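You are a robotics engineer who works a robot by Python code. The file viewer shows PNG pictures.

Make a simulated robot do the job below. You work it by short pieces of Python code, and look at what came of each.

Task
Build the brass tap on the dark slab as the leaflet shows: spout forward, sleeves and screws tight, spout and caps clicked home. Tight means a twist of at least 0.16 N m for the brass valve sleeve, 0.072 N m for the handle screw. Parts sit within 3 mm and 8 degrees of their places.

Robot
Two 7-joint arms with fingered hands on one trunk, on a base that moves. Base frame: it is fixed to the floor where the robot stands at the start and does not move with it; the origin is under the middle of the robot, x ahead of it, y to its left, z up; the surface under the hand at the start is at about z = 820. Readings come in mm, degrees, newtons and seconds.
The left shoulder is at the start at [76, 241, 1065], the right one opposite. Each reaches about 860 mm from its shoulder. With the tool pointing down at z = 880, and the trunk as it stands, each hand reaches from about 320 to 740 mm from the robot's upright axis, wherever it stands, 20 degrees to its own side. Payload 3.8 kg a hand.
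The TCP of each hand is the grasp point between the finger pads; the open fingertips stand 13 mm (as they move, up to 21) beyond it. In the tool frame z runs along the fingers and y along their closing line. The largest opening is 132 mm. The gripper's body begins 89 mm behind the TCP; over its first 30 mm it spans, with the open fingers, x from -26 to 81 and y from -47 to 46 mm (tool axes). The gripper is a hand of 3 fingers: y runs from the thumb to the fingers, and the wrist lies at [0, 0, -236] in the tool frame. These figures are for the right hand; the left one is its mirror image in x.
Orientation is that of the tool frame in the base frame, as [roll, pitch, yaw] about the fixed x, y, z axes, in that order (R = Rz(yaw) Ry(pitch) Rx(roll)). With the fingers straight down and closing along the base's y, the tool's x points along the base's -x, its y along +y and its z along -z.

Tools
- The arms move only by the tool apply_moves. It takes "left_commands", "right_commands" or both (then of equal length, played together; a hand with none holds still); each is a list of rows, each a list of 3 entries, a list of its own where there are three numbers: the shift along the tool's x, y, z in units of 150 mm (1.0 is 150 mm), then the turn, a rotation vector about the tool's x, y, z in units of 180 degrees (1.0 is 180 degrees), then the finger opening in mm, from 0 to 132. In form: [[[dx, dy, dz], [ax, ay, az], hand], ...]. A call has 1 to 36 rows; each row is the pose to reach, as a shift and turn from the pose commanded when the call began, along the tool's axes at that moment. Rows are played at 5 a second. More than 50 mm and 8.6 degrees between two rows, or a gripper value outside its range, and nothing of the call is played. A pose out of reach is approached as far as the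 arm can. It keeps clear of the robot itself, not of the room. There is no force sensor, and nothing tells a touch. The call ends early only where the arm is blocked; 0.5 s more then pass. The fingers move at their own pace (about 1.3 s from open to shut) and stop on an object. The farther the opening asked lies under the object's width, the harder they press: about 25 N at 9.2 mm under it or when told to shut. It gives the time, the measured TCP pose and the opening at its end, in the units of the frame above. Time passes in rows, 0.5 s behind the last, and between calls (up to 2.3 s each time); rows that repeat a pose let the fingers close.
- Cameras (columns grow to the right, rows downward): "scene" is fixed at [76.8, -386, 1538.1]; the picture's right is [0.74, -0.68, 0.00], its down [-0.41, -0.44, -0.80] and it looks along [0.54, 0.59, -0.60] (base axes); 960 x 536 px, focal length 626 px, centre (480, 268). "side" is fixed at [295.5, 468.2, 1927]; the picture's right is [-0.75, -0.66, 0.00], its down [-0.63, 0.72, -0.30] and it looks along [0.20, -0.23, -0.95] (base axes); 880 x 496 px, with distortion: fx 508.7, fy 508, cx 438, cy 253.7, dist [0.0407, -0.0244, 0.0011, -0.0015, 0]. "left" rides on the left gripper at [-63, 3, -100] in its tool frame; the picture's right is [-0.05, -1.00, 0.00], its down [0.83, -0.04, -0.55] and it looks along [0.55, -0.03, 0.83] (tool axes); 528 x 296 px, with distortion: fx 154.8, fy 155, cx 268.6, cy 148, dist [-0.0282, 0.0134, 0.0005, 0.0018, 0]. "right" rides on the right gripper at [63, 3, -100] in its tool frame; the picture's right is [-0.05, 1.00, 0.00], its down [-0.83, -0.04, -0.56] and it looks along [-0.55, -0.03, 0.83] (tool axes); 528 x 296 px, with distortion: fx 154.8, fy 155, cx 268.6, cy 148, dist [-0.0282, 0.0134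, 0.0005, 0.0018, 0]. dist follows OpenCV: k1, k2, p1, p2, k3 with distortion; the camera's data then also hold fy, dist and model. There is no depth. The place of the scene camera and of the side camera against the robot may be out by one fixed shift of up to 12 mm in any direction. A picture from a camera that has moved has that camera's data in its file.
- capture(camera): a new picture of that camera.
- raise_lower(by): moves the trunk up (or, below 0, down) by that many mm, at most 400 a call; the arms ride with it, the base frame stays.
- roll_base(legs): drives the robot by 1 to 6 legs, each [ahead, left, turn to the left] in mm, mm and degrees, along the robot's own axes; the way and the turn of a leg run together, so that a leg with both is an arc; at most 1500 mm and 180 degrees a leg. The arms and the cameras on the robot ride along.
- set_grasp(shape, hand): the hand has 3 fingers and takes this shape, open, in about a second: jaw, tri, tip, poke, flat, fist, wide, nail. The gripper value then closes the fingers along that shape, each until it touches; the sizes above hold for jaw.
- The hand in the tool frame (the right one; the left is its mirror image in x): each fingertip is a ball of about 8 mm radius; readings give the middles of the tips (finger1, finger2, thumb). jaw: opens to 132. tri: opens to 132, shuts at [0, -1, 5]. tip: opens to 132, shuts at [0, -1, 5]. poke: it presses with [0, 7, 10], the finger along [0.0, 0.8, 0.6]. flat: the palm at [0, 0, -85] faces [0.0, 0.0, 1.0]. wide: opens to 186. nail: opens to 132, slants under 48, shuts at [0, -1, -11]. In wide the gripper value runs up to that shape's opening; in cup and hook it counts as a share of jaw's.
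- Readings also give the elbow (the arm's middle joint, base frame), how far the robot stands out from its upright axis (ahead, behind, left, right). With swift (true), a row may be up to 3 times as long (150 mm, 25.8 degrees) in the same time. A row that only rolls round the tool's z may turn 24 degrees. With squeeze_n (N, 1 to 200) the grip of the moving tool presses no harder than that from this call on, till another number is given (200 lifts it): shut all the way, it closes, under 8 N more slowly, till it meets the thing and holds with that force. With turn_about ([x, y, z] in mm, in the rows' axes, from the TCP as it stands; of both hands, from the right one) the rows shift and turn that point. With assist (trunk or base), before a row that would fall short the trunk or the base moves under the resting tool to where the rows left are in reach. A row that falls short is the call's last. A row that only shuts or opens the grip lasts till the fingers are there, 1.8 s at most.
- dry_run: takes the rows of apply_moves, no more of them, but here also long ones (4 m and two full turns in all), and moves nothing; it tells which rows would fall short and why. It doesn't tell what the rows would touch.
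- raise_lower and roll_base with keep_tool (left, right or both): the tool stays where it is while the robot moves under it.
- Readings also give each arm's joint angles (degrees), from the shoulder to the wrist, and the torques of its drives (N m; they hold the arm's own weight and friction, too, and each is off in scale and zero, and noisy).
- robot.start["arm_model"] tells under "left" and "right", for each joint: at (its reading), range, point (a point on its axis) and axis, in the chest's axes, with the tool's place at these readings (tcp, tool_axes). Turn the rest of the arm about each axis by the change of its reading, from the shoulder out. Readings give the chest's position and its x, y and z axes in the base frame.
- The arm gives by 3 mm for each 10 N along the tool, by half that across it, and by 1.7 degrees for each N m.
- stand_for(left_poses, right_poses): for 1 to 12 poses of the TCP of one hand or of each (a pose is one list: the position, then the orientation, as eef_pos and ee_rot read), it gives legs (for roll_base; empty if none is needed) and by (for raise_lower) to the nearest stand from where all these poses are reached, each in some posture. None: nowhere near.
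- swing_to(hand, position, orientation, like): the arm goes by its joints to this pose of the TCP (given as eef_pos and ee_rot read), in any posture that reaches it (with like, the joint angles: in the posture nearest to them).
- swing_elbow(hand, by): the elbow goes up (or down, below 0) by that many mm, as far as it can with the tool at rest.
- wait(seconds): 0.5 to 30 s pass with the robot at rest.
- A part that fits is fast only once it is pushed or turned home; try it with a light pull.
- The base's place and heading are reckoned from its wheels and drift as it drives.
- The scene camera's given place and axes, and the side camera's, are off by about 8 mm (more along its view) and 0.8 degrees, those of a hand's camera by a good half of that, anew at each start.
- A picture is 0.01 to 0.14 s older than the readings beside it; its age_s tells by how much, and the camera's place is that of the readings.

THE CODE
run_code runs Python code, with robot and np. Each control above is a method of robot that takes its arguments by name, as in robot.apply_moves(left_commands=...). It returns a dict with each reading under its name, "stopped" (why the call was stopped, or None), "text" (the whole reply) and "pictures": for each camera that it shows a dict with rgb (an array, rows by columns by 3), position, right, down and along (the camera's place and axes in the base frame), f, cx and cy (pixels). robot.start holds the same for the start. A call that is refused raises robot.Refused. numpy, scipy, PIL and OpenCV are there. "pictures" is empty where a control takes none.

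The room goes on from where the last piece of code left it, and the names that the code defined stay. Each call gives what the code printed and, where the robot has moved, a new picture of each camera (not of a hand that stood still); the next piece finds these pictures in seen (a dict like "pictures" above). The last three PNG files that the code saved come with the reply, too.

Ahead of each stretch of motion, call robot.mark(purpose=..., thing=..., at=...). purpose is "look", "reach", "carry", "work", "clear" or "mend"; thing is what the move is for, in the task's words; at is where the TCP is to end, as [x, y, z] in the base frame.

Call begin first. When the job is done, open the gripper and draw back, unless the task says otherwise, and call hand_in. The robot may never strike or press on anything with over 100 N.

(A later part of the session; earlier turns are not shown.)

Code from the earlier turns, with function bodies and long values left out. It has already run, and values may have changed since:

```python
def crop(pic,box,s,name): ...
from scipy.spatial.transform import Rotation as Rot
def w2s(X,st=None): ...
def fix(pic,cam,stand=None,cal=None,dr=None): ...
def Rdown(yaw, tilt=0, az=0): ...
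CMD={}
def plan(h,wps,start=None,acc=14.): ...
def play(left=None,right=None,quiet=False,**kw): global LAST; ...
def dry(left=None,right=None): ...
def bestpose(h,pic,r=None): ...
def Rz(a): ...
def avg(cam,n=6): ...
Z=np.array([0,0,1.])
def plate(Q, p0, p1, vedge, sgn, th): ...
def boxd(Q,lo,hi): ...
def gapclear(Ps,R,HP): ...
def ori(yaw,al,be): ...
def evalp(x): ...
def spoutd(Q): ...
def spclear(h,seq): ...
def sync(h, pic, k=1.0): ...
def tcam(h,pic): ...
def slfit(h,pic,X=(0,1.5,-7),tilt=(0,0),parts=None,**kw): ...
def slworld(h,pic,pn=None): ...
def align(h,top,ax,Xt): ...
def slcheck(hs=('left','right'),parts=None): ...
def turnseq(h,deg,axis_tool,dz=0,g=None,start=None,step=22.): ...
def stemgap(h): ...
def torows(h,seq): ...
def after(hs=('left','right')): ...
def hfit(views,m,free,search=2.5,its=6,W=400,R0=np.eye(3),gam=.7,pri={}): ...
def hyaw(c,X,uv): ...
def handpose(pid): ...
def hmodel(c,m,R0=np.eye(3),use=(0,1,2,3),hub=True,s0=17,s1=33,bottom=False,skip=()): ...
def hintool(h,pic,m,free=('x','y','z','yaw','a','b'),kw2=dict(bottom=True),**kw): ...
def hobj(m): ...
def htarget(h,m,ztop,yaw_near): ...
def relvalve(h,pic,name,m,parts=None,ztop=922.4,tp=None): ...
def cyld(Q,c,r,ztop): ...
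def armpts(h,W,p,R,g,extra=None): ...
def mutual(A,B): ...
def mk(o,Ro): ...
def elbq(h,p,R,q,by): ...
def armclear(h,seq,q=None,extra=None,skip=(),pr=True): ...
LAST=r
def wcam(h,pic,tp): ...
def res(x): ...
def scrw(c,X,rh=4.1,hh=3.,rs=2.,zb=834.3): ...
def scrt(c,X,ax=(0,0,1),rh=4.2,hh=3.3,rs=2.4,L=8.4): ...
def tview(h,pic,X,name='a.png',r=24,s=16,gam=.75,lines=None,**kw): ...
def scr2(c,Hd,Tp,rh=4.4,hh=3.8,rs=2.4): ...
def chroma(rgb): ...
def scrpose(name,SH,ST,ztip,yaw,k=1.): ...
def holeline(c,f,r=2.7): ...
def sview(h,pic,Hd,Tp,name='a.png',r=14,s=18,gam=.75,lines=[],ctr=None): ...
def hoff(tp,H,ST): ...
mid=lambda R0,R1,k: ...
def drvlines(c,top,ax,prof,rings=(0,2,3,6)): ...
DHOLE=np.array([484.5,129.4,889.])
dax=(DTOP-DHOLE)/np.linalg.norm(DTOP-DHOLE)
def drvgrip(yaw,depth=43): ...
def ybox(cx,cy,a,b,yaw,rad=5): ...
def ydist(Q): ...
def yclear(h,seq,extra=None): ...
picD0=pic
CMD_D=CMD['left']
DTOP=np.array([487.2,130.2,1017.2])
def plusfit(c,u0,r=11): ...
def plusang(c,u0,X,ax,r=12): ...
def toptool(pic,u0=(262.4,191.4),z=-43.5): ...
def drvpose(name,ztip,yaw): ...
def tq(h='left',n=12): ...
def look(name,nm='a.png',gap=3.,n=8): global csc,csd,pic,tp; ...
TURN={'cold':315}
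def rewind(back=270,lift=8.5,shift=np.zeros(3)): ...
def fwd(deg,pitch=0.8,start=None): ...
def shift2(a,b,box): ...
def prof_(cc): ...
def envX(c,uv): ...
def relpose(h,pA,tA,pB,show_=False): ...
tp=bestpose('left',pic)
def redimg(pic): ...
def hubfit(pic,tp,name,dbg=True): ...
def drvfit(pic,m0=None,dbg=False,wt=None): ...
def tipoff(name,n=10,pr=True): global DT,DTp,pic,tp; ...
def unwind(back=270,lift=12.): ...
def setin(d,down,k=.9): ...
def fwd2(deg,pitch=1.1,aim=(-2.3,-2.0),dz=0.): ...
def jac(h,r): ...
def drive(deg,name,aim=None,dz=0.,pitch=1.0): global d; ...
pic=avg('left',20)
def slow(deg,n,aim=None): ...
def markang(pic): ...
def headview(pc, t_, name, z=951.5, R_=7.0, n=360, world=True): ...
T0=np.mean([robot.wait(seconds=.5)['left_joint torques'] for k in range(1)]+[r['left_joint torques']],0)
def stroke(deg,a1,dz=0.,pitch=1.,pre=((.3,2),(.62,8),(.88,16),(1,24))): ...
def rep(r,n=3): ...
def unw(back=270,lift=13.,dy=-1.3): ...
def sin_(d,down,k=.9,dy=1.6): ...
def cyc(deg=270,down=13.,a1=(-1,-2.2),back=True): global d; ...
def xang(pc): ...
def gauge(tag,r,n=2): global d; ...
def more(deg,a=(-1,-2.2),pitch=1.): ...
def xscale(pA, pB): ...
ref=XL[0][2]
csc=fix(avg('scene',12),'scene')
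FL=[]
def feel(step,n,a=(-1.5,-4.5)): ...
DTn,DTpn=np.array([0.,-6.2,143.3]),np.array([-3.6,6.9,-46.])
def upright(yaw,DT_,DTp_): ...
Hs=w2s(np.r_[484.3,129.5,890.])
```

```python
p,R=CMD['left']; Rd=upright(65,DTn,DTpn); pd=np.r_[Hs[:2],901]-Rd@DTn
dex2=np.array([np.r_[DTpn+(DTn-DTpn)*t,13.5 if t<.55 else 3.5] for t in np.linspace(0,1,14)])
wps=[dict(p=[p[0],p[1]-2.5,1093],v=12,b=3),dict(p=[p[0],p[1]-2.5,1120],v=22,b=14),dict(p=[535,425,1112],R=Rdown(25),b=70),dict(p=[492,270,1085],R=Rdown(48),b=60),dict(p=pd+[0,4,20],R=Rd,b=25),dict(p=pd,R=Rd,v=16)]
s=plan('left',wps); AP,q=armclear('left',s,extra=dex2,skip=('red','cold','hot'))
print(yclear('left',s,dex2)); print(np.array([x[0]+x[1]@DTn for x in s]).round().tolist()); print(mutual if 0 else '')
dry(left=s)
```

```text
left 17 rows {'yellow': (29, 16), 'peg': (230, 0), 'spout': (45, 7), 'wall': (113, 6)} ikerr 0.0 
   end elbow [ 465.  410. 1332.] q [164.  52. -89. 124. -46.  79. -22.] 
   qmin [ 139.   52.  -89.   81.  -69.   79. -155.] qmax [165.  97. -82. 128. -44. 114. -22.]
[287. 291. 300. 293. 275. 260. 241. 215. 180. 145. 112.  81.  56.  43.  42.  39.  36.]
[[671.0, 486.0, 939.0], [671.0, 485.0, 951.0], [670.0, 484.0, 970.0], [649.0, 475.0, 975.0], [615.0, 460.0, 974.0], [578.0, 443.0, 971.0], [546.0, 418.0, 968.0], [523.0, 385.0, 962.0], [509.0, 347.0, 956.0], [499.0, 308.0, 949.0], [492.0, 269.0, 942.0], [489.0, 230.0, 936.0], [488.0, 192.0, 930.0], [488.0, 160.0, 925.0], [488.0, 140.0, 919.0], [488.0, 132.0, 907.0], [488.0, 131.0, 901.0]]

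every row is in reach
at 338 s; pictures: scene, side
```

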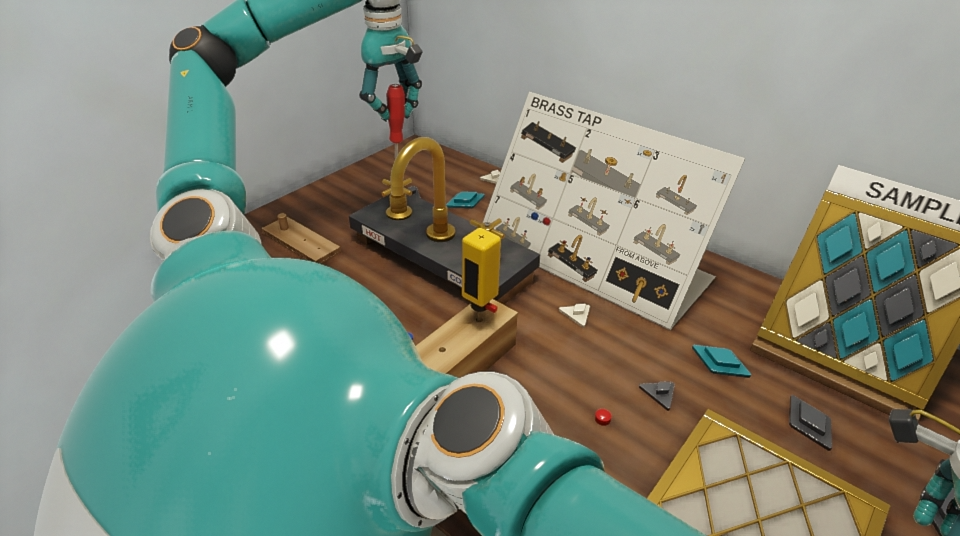

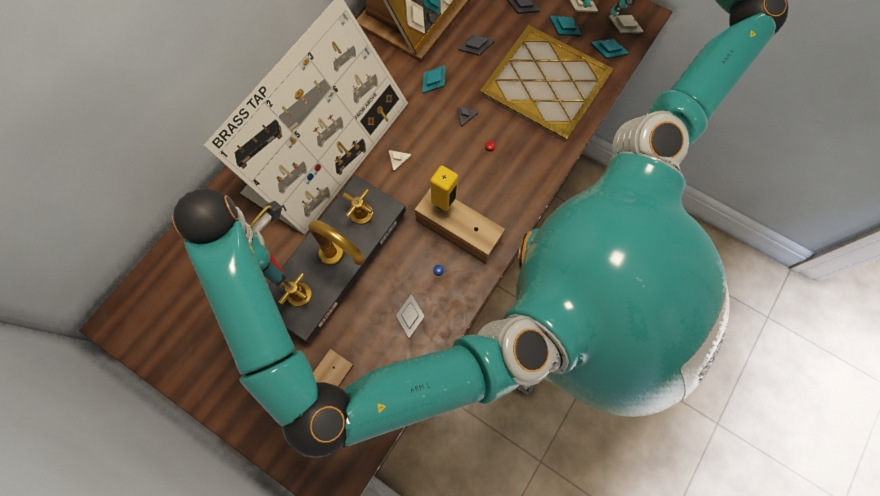

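```python
print(np.array(LAST['left_eef_pos'])-CMD['left'][0])
robot.mark(purpose='work',thing='handle screw (hot): last firm turn',at=list(map(float,CMD['left'][0])))
r=play(left=unw(back=135,lift=20.5,dy=-3.),quiet=True); gauge('free',r,0); look('hot_top','a.png',gap=0)
```

```text
[ 0.15 -3.32 14.48]
free turn 1654.7999999999993 q7 -19.4 tq7 -0.050 X 44.69 F 2.1 zc 1096.9 contact 1097.9 z 1097.8 tip [ 0.08 -6.84] top [-4.63  7.5 ] d [ 1.    6.2  -4.02] None
handle in tool [ -4.41  -1.88 149.33] tip z 951.42
at 340 s; pictures: scene, left, side, a.png
```

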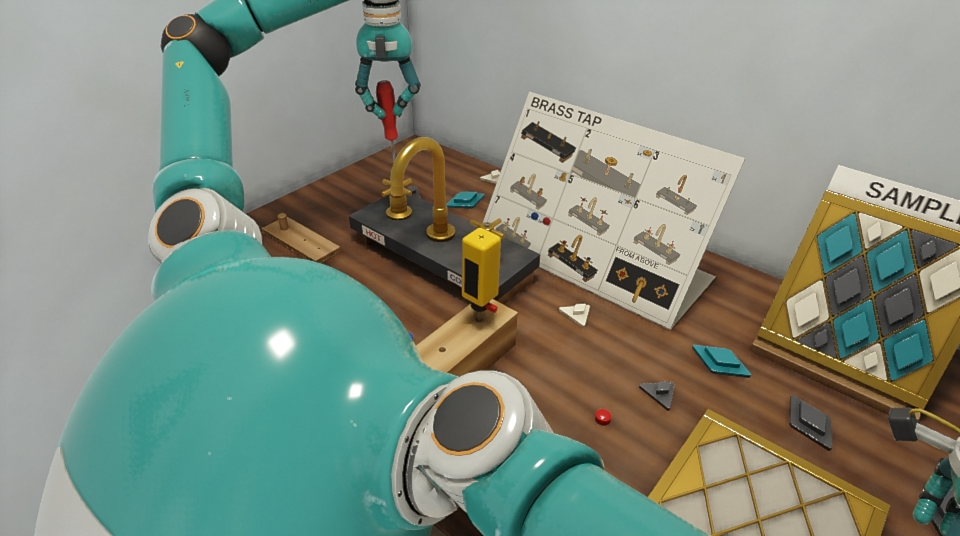

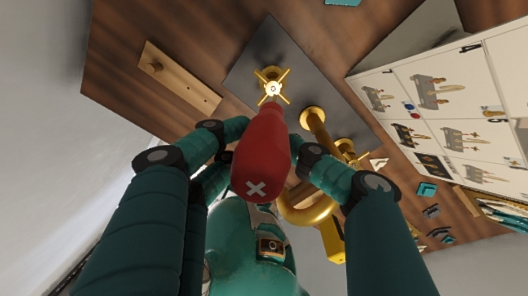

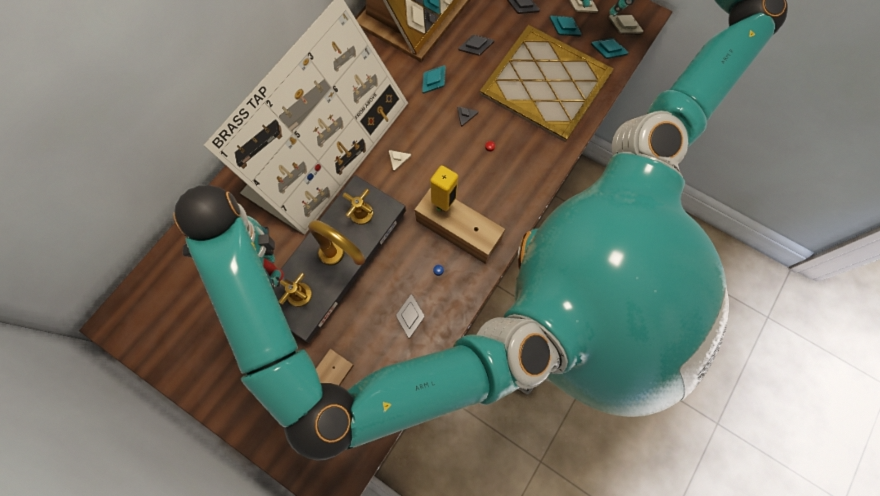

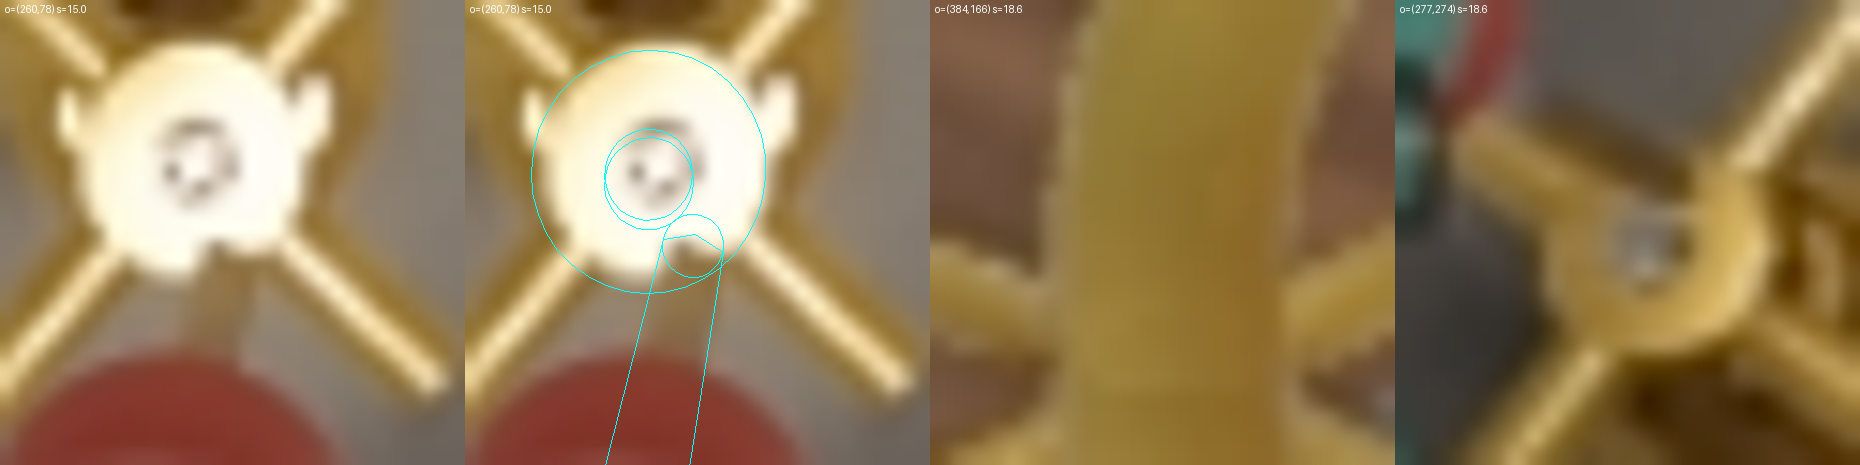

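```python
p,R=CMD['left']; sh=np.array([1.3,6.2,0])
s=[(p+sh*a+[0,b,-z],R,0) for a,b,z in ((.65,0,0),(1,0,.5),(1,0,3),(1,.3,7),(1,1.,11))]
r=play(left=s,quiet=True); gauge('in',r,0); look('hot_top','a.png',gap=0)
```

```text
in turn 1654.7999999999993 q7 -20.5 tq7 -0.020 X 44.76 F 8.7 zc 1085.9 contact 1090.3 z 1091.5 tip [-0.73 -6.92] top [-3.93  7.74] d [-1.42 -1.28  1.36] None
handle in tool [  0.72  -6.41 143.93] tip z 946.04
at 341 s; pictures: scene, left, side, a.png
```

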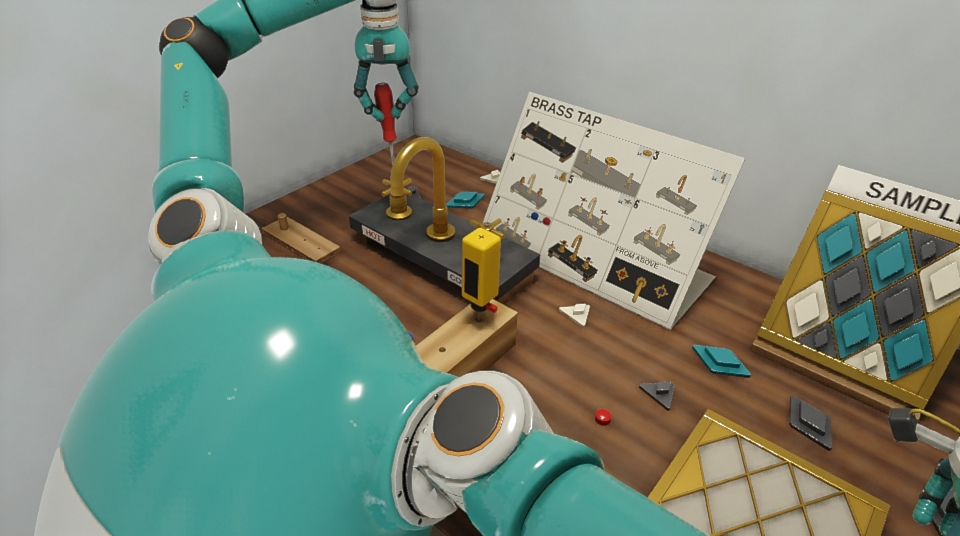

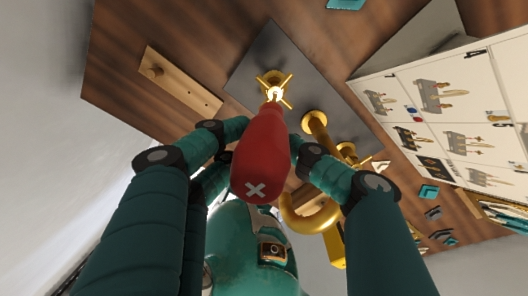

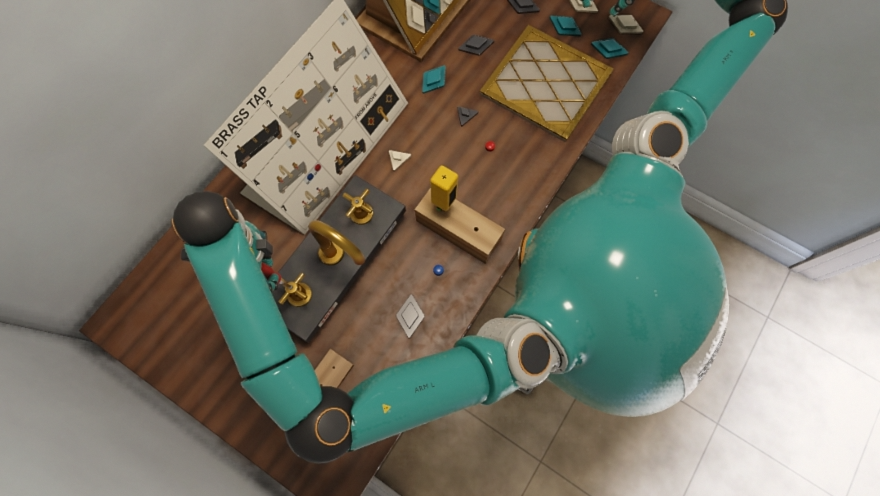

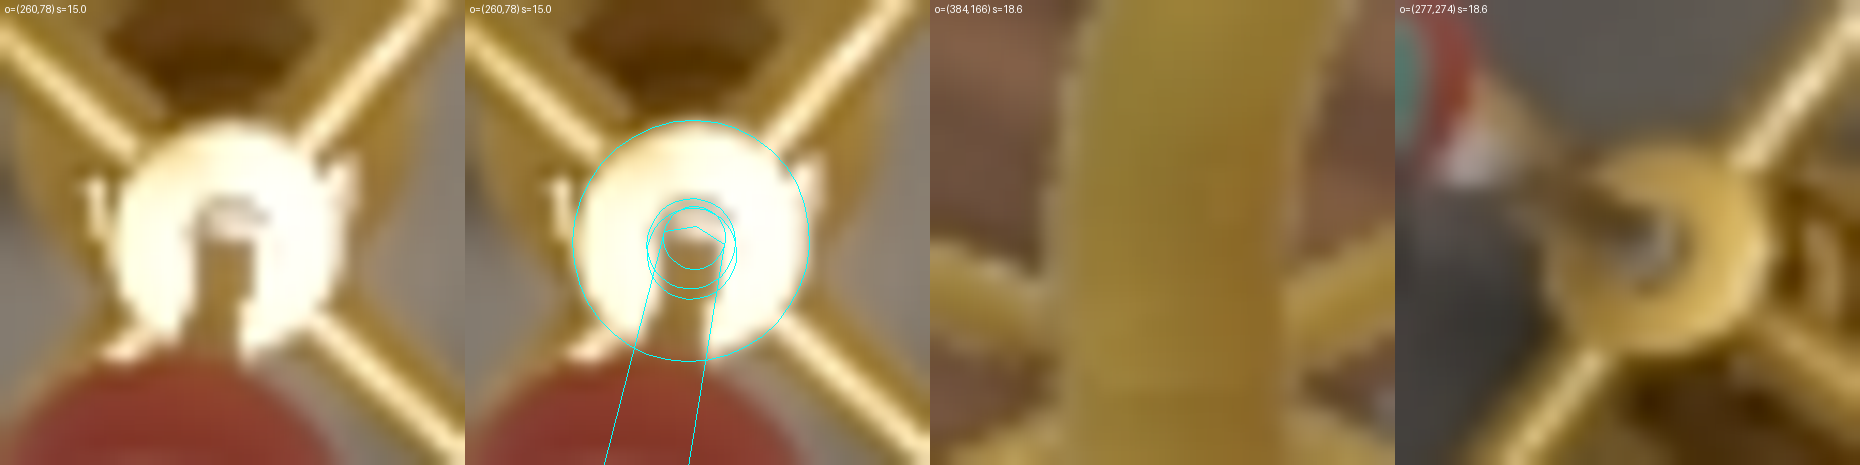

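```python
def firm(a0,dz,lat,deg=125,a1=(-1.2,-1.5)):
    p,R=CMD['left']; a0=np.r_[a0,0]; a1=np.r_[a1,0]; c0=p+R@a0; s=[]
    for f,g_,ang in ((.4,.15,0),(.75,.38,2),(1,.62,6),(1,.84,12),(1,1,19)):
        a=a0+(a1-a0)*f; Rk=R@Rz(ang); s.append((c0-Rk@a+np.r_[lat,-dz]*g_,Rk,0))
    n=int(np.ceil((deg-19)/20+.5)); w=np.ones(n); w[-1]=.5
    for t in np.cumsum(w)/w.sum():
        Rk=R@Rz(19+(deg-19)*t); s.append((c0-Rk@a1+np.r_[lat,-dz],Rk,0))
    return s
s=firm((.8,-6.5),18.5,(0,4.))
r=play(left=s,quiet=True); TURN['hot']+=125; print(r['left_joint torques'],r['left_width'],np.array(r['left_eef_pos'])-CMD['left'][0]); gauge('firm',r,1); look('hot_top','a.png',gap=0); print(xscale(ref,pic))
```

```text
[-4.5, -1.96, -5.33, 2.43, 0.38, 0.68, -0.08] 21.3 [-0.45 -2.99 20.18]
firm turn 1779.7999999999993 q7 -144.5 tq7 -0.055 X 44.73 F 36.8 zc 1067.4 contact 1085.8 z 1087.6 tip [-4.28 -5.64] top [0.62 9.53] d [0.35 3.9  5.47] None
handle in tool [ -0.95  -4.21 139.81] tip z 941.91
(np.float32(1.0736078), np.float32(1.0955304), np.float32(-0.19500475))
at 344 s; pictures: scene, left, side, a.png
```

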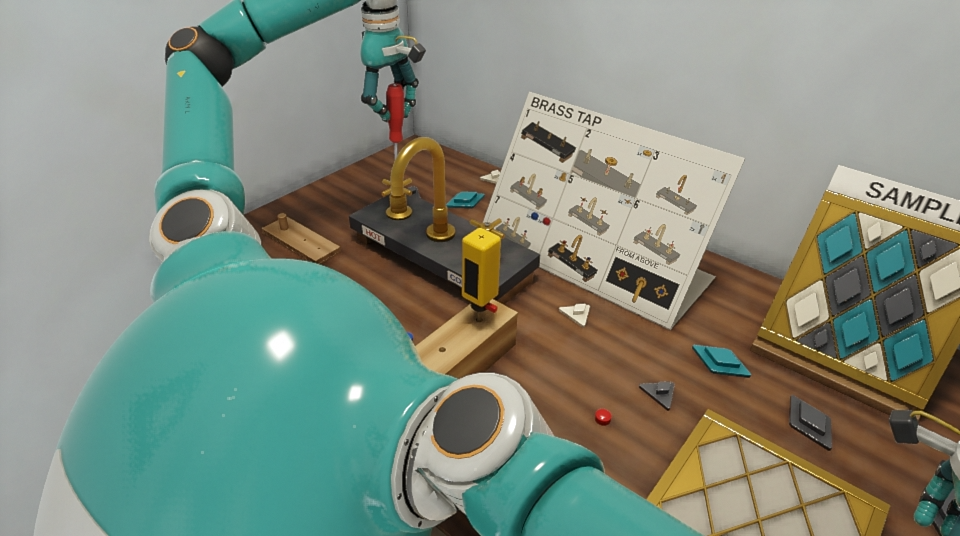

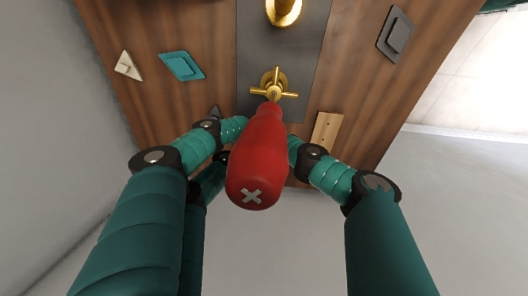

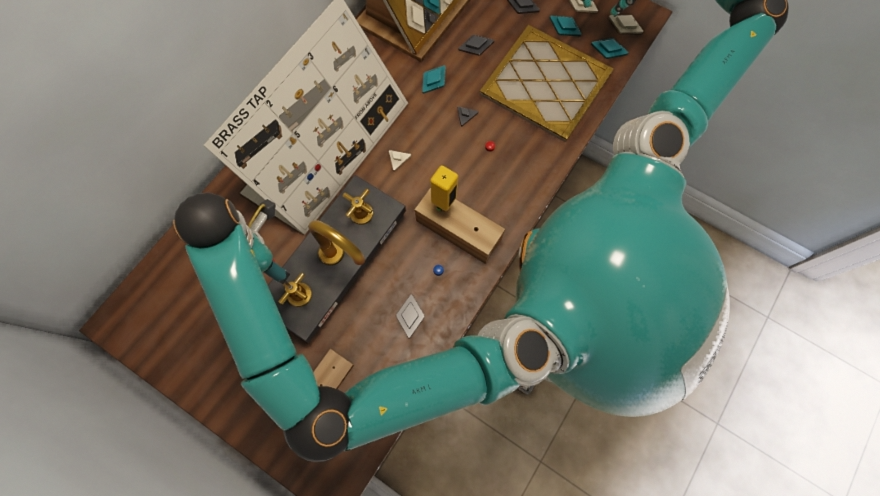

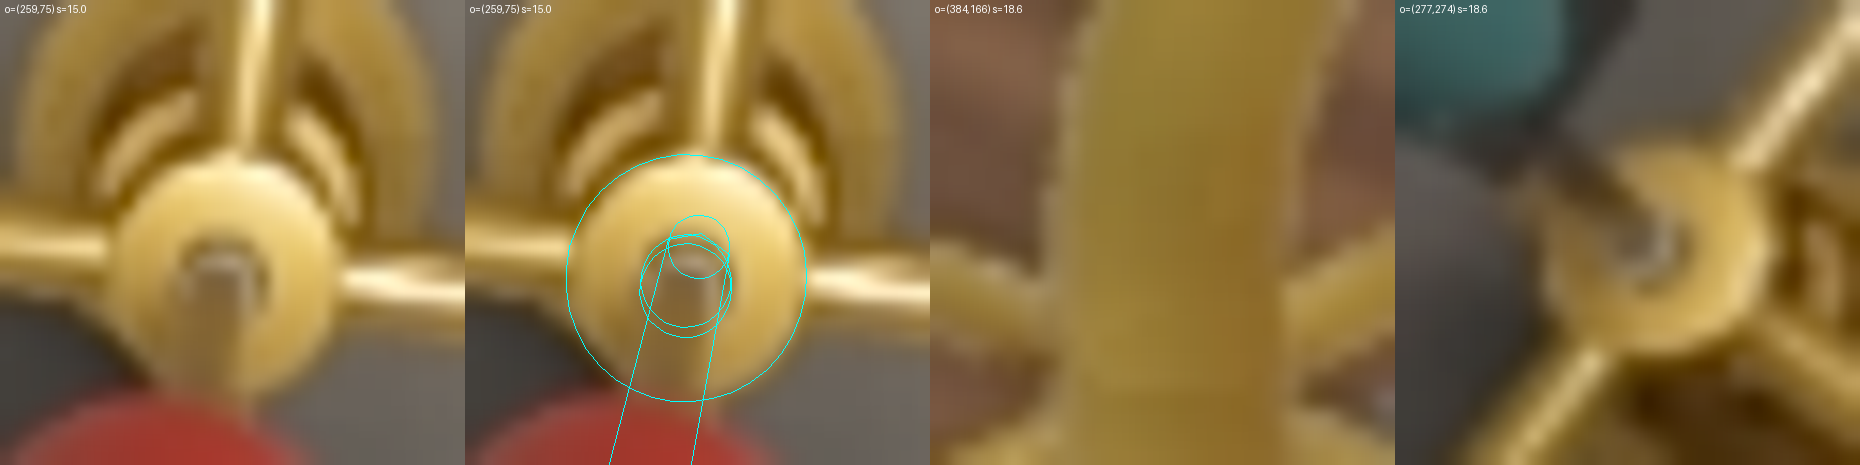

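```python
p,R=CMD['left']; DT=np.array([0.3,-6.8,145.3]); DTp=np.array([-4.2,7.6,-44.])
pc_,Rc=drvpose('cold_top',956,165)
wps=[dict(p=[p[0],p[1]-3,1091],v=14,b=3),dict(p=[p[0],p[1]-3,1114],v=20,b=10),dict(p=[750,378,1128],R=Rdown(88),b=50),dict(p=pc_+[0,0,15],R=Rdown(160),b=20),dict(p=pc_,R=Rc,v=12)]
s=plan('left',wps); AP,q=armclear('left',s,extra=dex2,skip=('red','cold','hot')); print(np.array([x[0]+x[1]@DTn for x in s]).round().tolist())
if dry(left=s):
    robot.mark(purpose='carry',thing='screwdriver to the cold handle screw',at=list(map(float,pc_)))
    r=play(left=s)
    d=tipoff('cold_top',10); look('cold_top','a.png',gap=0); print(xscale(ref,pic))
```

```text
left 25 rows {'yellow': (130, 24), 'peg': (226, 0), 'spout': (31, 11), 'wall': (142, 0)} ikerr 0.0 
   end elbow [ 477.  462. 1291.] q [ 156.   61. -103.   84.  -53.   96.   31.] 
   qmin [ 139.   60. -103.   68.  -69.   96. -146.] qmax [156.  87. -87.  86. -52. 112.  31.]
[[670.0, 487.0, 931.0], [670.0, 485.0, 945.0], [670.0, 485.0, 962.0], [675.0, 478.0, 971.0], [681.0, 468.0, 973.0], [689.0, 456.0, 974.0], [697.0, 445.0, 976.0], [705.0, 433.0, 977.0], [713.0, 422.0, 978.0], [721.0, 411.0, 980.0], [728.0, 400.0, 981.0], [733.0, 388.0, 982.0], [736.0, 377.0, 982.0], [738.0, 366.0, 982.0], [738.0, 354.0, 982.0], [737.0, 343.0, 981.0], [733.0, 331.0, 980.0], [729.0, 320.0, 979.0], [724.0, 308.0, 978.0], [719.0, 297.0, 977.0], [714.0, 285.0, 975.0], [709.0, 274.0, 974.0], [705.0, 266.0, 970.0], [704.0, 265.0, 962.0], [704.0, 265.0, 958.0]]
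every row is in reach
left t=349.7 p=[ 700.9  266.3 1101.6] err=[ 2.44 -0.32  0.3 ] rerr=[0.22, 0.04, -0.1] w=18.9 elb=[479.7, 461.3, 1291.7]
   q=[156.9, 59.9, -103.9, 84.0, -52.0, 95.6, 31.0] tips=[[-12.5, 22.1, 6.0], [11.8, 13.3, 3.9], [0.1, -13.6, 2.4]]
   tq=[12.34, 1.41, 5.2, -3.12, -0.09, 0.03, -0.01]
tip [ -0.5   -5.15 145.3 ] top [ -3.95   7.84 -44.  ] hub [  0.75  -5.56 153.42] offset world [ 0.06 -1.28 -8.12]
handle in tool [  1.38  -5.3  153.42] tip z 955.53
(np.float32(1.0180848), np.float32(1.0376296), np.float32(-0.11404757))
at 350 s; pictures: scene, left, side, a.png
```

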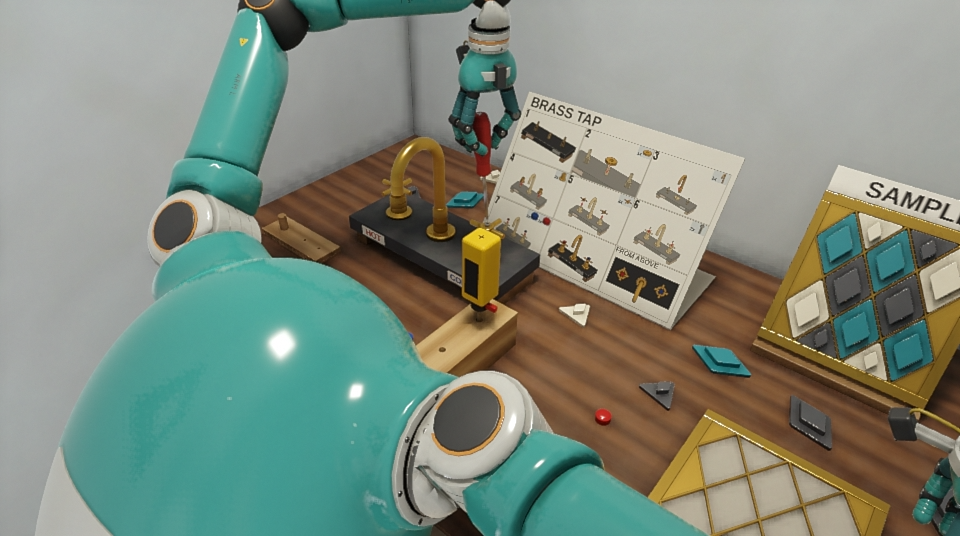

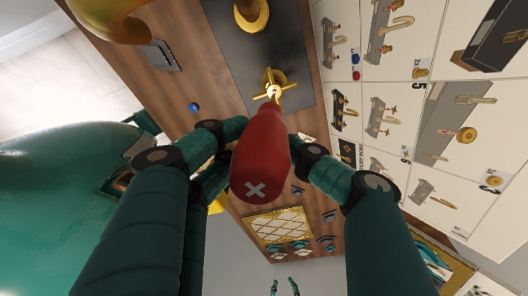

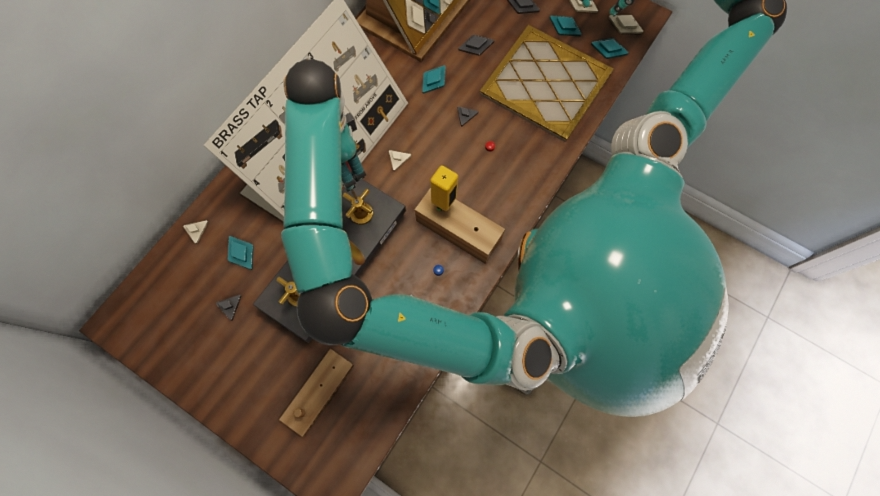

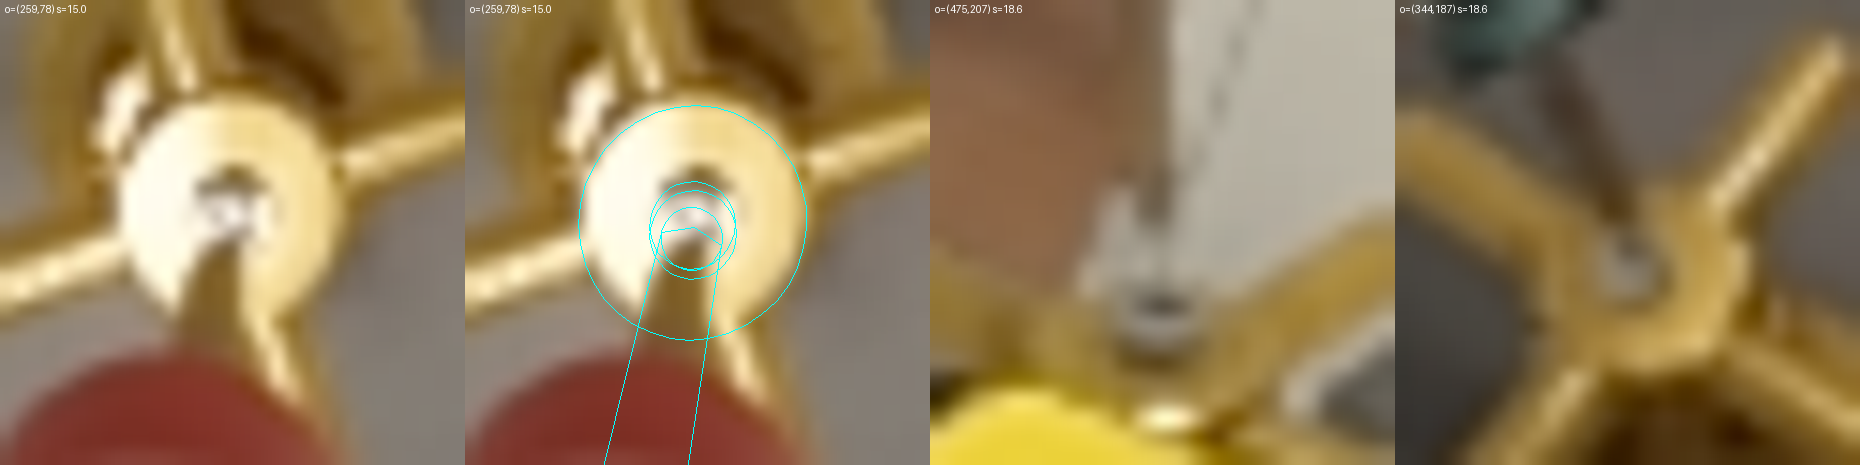

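```python
p,R=CMD['left']; sh=np.array([.9,-.5,0])
robot.mark(purpose='work',thing='handle screw (cold): last firm turn',at=list(map(float,p+sh-[0,0,12])))
s=[(p+sh*a+[0,b,-z],R,0) for a,b,z in ((.6,0,2),(1,0,6),(1,0,10),(1,.4,14),(1,1.,16.5))]
r=play(left=s); d=tipoff('cold_top',8); look('cold_top','b.png',gap=0); o_,_=hubfit(pic,tp,'cold_top',dbg=False)
ok=np.linalg.norm(d[:2])<3 and tp[0][2]<1091.8; print(ok,tp[0],(12.6-r['left_joint torques'][0])/.44)
if ok:
    s=firm(o_[:2],18.,(0,4.5),deg=120); print(spclear('left',s).min())
    r=play(left=s); TURN['cold']+=120; print('F',(12.6-r['left_joint torques'][0])/.44); d=tipoff('cold_top',8); look('cold_top','a.png',gap=0); print(xscale(ref,pic))
```

```text
left t=351.1 p=[ 699.5  264.6 1088.8] err=[ 0.14 -2.52  4.  ] rerr=[0.07, -0.12, -0.2] w=18.9 elb=[478.5, 463.4, 1292.6]
   q=[156.5, 60.4, -105.1, 86.0, -52.2, 93.2, 31.2] tips=[[-12.5, 22.1, 6.0], [11.8, 13.3, 3.9], [0.1, -13.6, 2.4]]
   tq=[8.03, -0.84, 2.57, -1.06, -0.07, -0.2, 0.04]
tip [ -2.42  -6.07 145.3 ] top [ -2.64   8.56 -44.  ] hub [  0.32  -5.23 141.43] offset world [-1.54 -2.44  3.86]
handle in tool [ -0.85  -4.75 141.43] tip z 943.54
True [ 699.83  264.76 1088.82] 10.386363636363637
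48.0
left t=353.7 p=[ 703.4  269.  1087.3] err=[-1.15 -2.86 20.5 ] rerr=[-0.49, -1.34, 0.21] w=21.6 elb=[501.7, 480.1, 1250.1]
   q=[144.2, 62.3, -86.7, 86.8, -61.6, 99.9, -83.6] tips=[[-11.1, 22.9, 4.8], [11.5, 13.6, 3.6], [-0.4, -12.4, 1.2]]
   tq=[-2.01, -3.57, -4.19, 3.18, 1.0, 0.02, -0.12]
F 33.20454545454545
tip [ -5.74  -5.4  145.3 ] top [  1.69  10.62 -44.  ] hub [ -1.37  -4.62 139.02] offset world [-2.7   3.68  6.19]
handle in tool [ -1.52  -4.3  139.02] tip z 941.2
(np.float32(0.06319086), np.float32(0.08503161), np.float32(-0.4904987))
at 354 s; pictures: scene, left, side, b.png, a.png
```

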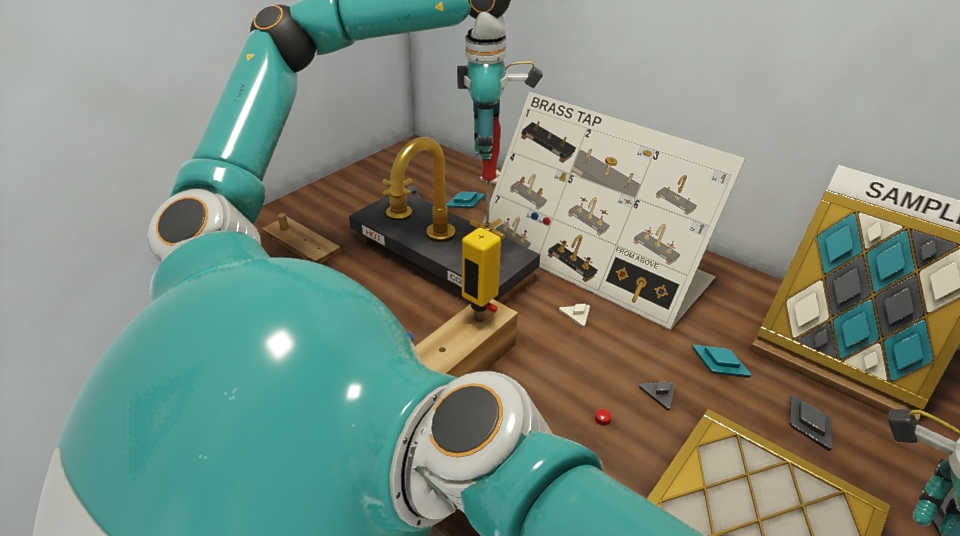

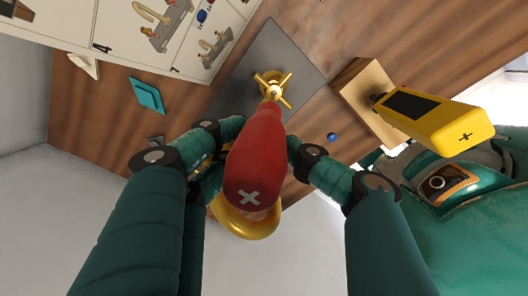

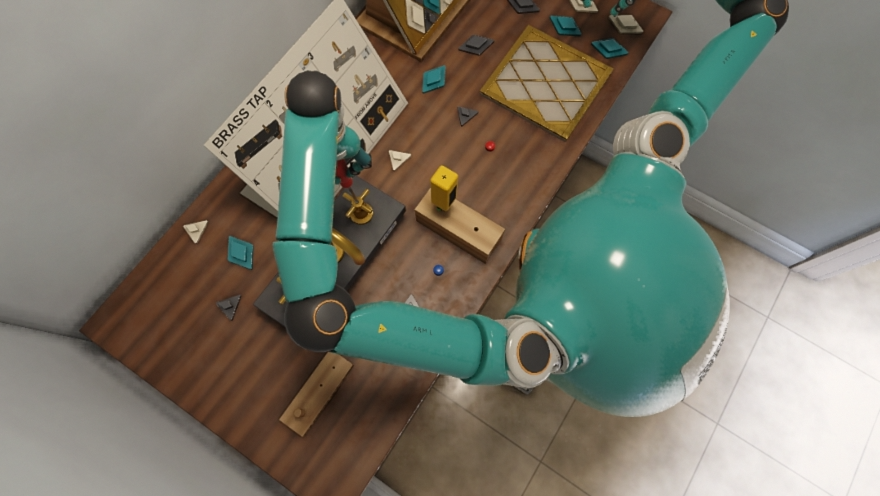

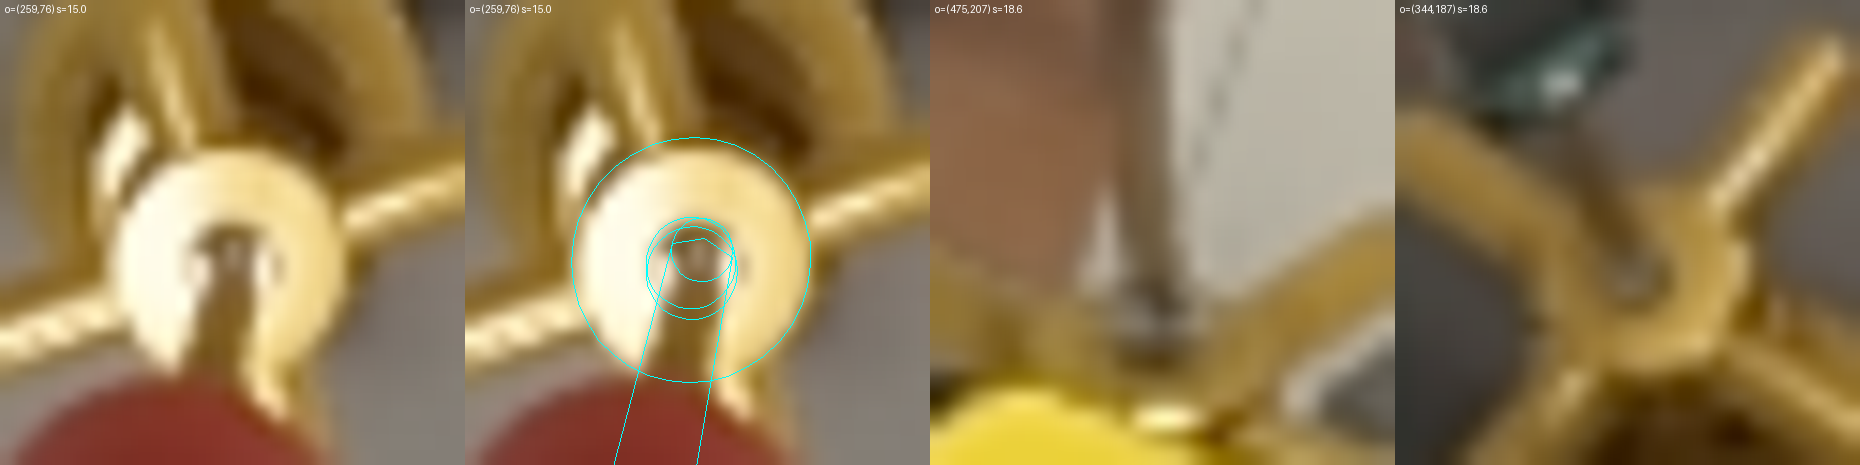

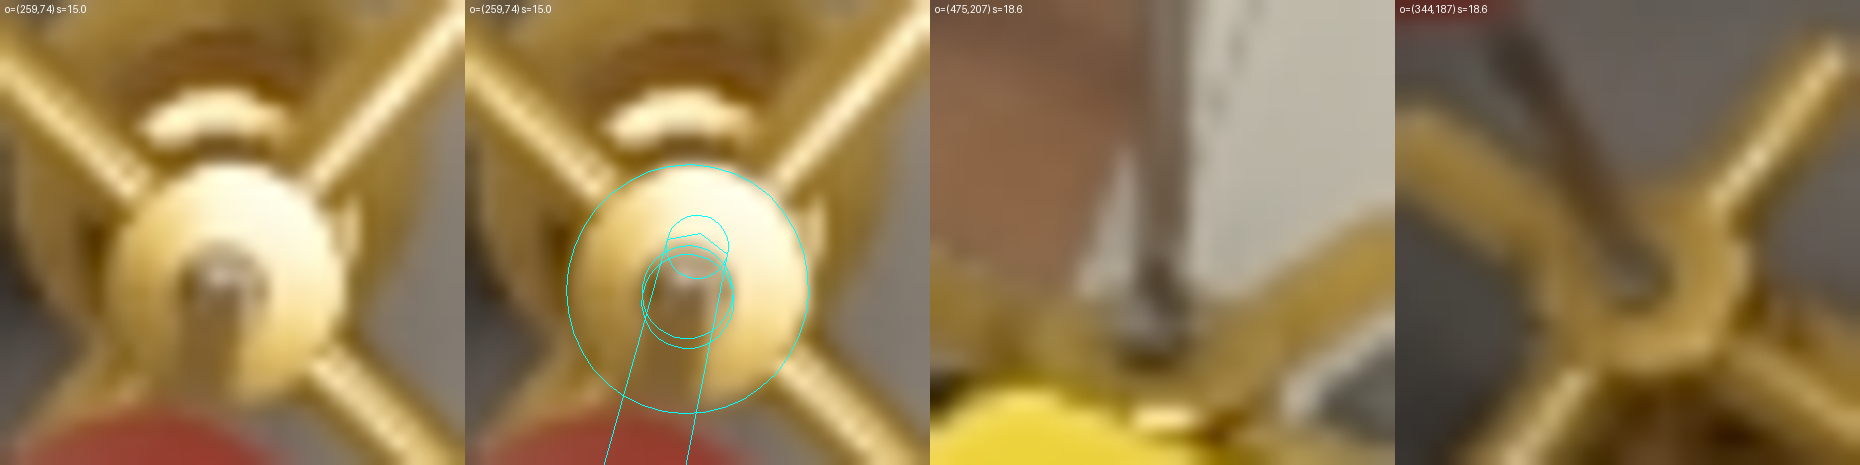

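```python
print([robot.wait(seconds=.5)['left_joint torques'][6] for k in range(2)])
p,R=CMD['left']; DTn,DTpn=np.array([0.,-5.5,141.5]),np.array([-4.6,7.6,-47.8])
Rd=upright(65,DTn,DTpn); pd=np.r_[Hs[:2],900]-Rd@DTn
dex2=np.array([np.r_[DTpn+(DTn-DTpn)*t,13.5 if t<.55 else 3.5] for t in np.linspace(0,1,14)])
wps=[dict(p=[p[0]-1,p[1]-3,1089],v=14,b=3),dict(p=[p[0]-1,p[1]-3,1118],v=22,b=14),dict(p=[495,255,1092],R=Rdown(56),b=85),dict(p=pd+[0,4,20],R=Rd,b=25),dict(p=pd,R=Rd,v=16)]
s=plan('left',wps); AP,q=armclear('left',s,extra=dex2,skip=('red','cold','hot'))
yc=yclear('left',s,dex2); print(yc); print(np.array([x[0]+x[1]@DTn for x in s]).round().tolist())
if dry(left=s) and yc.min()>25:
    robot.mark(purpose='carry',thing='screwdriver back to its hole',at=list(map(float,pd-[0,0,72])))
    r=play(left=s)
    pic=avg('left',10); tp=bestpose('left',pic); csc=fix(avg('scene',8),'scene'); csd=fix(avg('side',8),'side')
    crop(pic,(230,50,310,130),10,'a.png'); crop(csc,(410,290,480,370),10,'b.png'); crop(csd,(440,190,510,260),10,'c.png')
```

```text
[-0.08, -0.09]
left 14 rows {'yellow': (28, 13), 'peg': (355, 0), 'spout': (64, 0), 'wall': (199, 7)} ikerr 0.0 
   end elbow [ 472.  411. 1325.] q [162.  52. -87. 124. -48.  80. -20.] 
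   qmin [143.  52. -87.  83. -62.  80. -85.] qmax [162.  75. -83. 126. -44. 104. -20.]
[122. 128. 136. 131. 107.  88.  83.  80.  70.  53.  42.  42.  38.  36.]
[[700.0, 267.0, 932.0], [700.0, 265.0, 945.0], [700.0, 265.0, 963.0], [684.0, 264.0, 975.0], [650.0, 261.0, 970.0], [610.0, 259.0, 965.0], [569.0, 256.0, 960.0], [531.0, 247.0, 954.0], [501.0, 225.0, 945.0], [490.0, 191.0, 935.0], [489.0, 159.0, 926.0], [488.0, 140.0, 919.0], [488.0, 132.0, 906.0], [488.0, 131.0, 900.0]]
every row is in reach
left t=357.9 p=[ 484.3  127.3 1044.1] err=[ 1.26 -1.    2.6 ] rerr=[0.2, 0.33, 0.05] w=18.7 elb=[511.8, 408.3, 1286.5]
   q=[150.7, 49.7, -73.5, 123.6, -52.0, 88.9, -13.2] tips=[[-12.4, 22.4, 5.5], [11.8, 11.6, 3.8], [-0.1, -12.8, 2.5]]
   tq=[9.32, 3.04, 4.58, -3.15, -0.17, 0.02, 0.03]
at 358 s; pictures: scene, left, side, a.png, b.png, c.png
```

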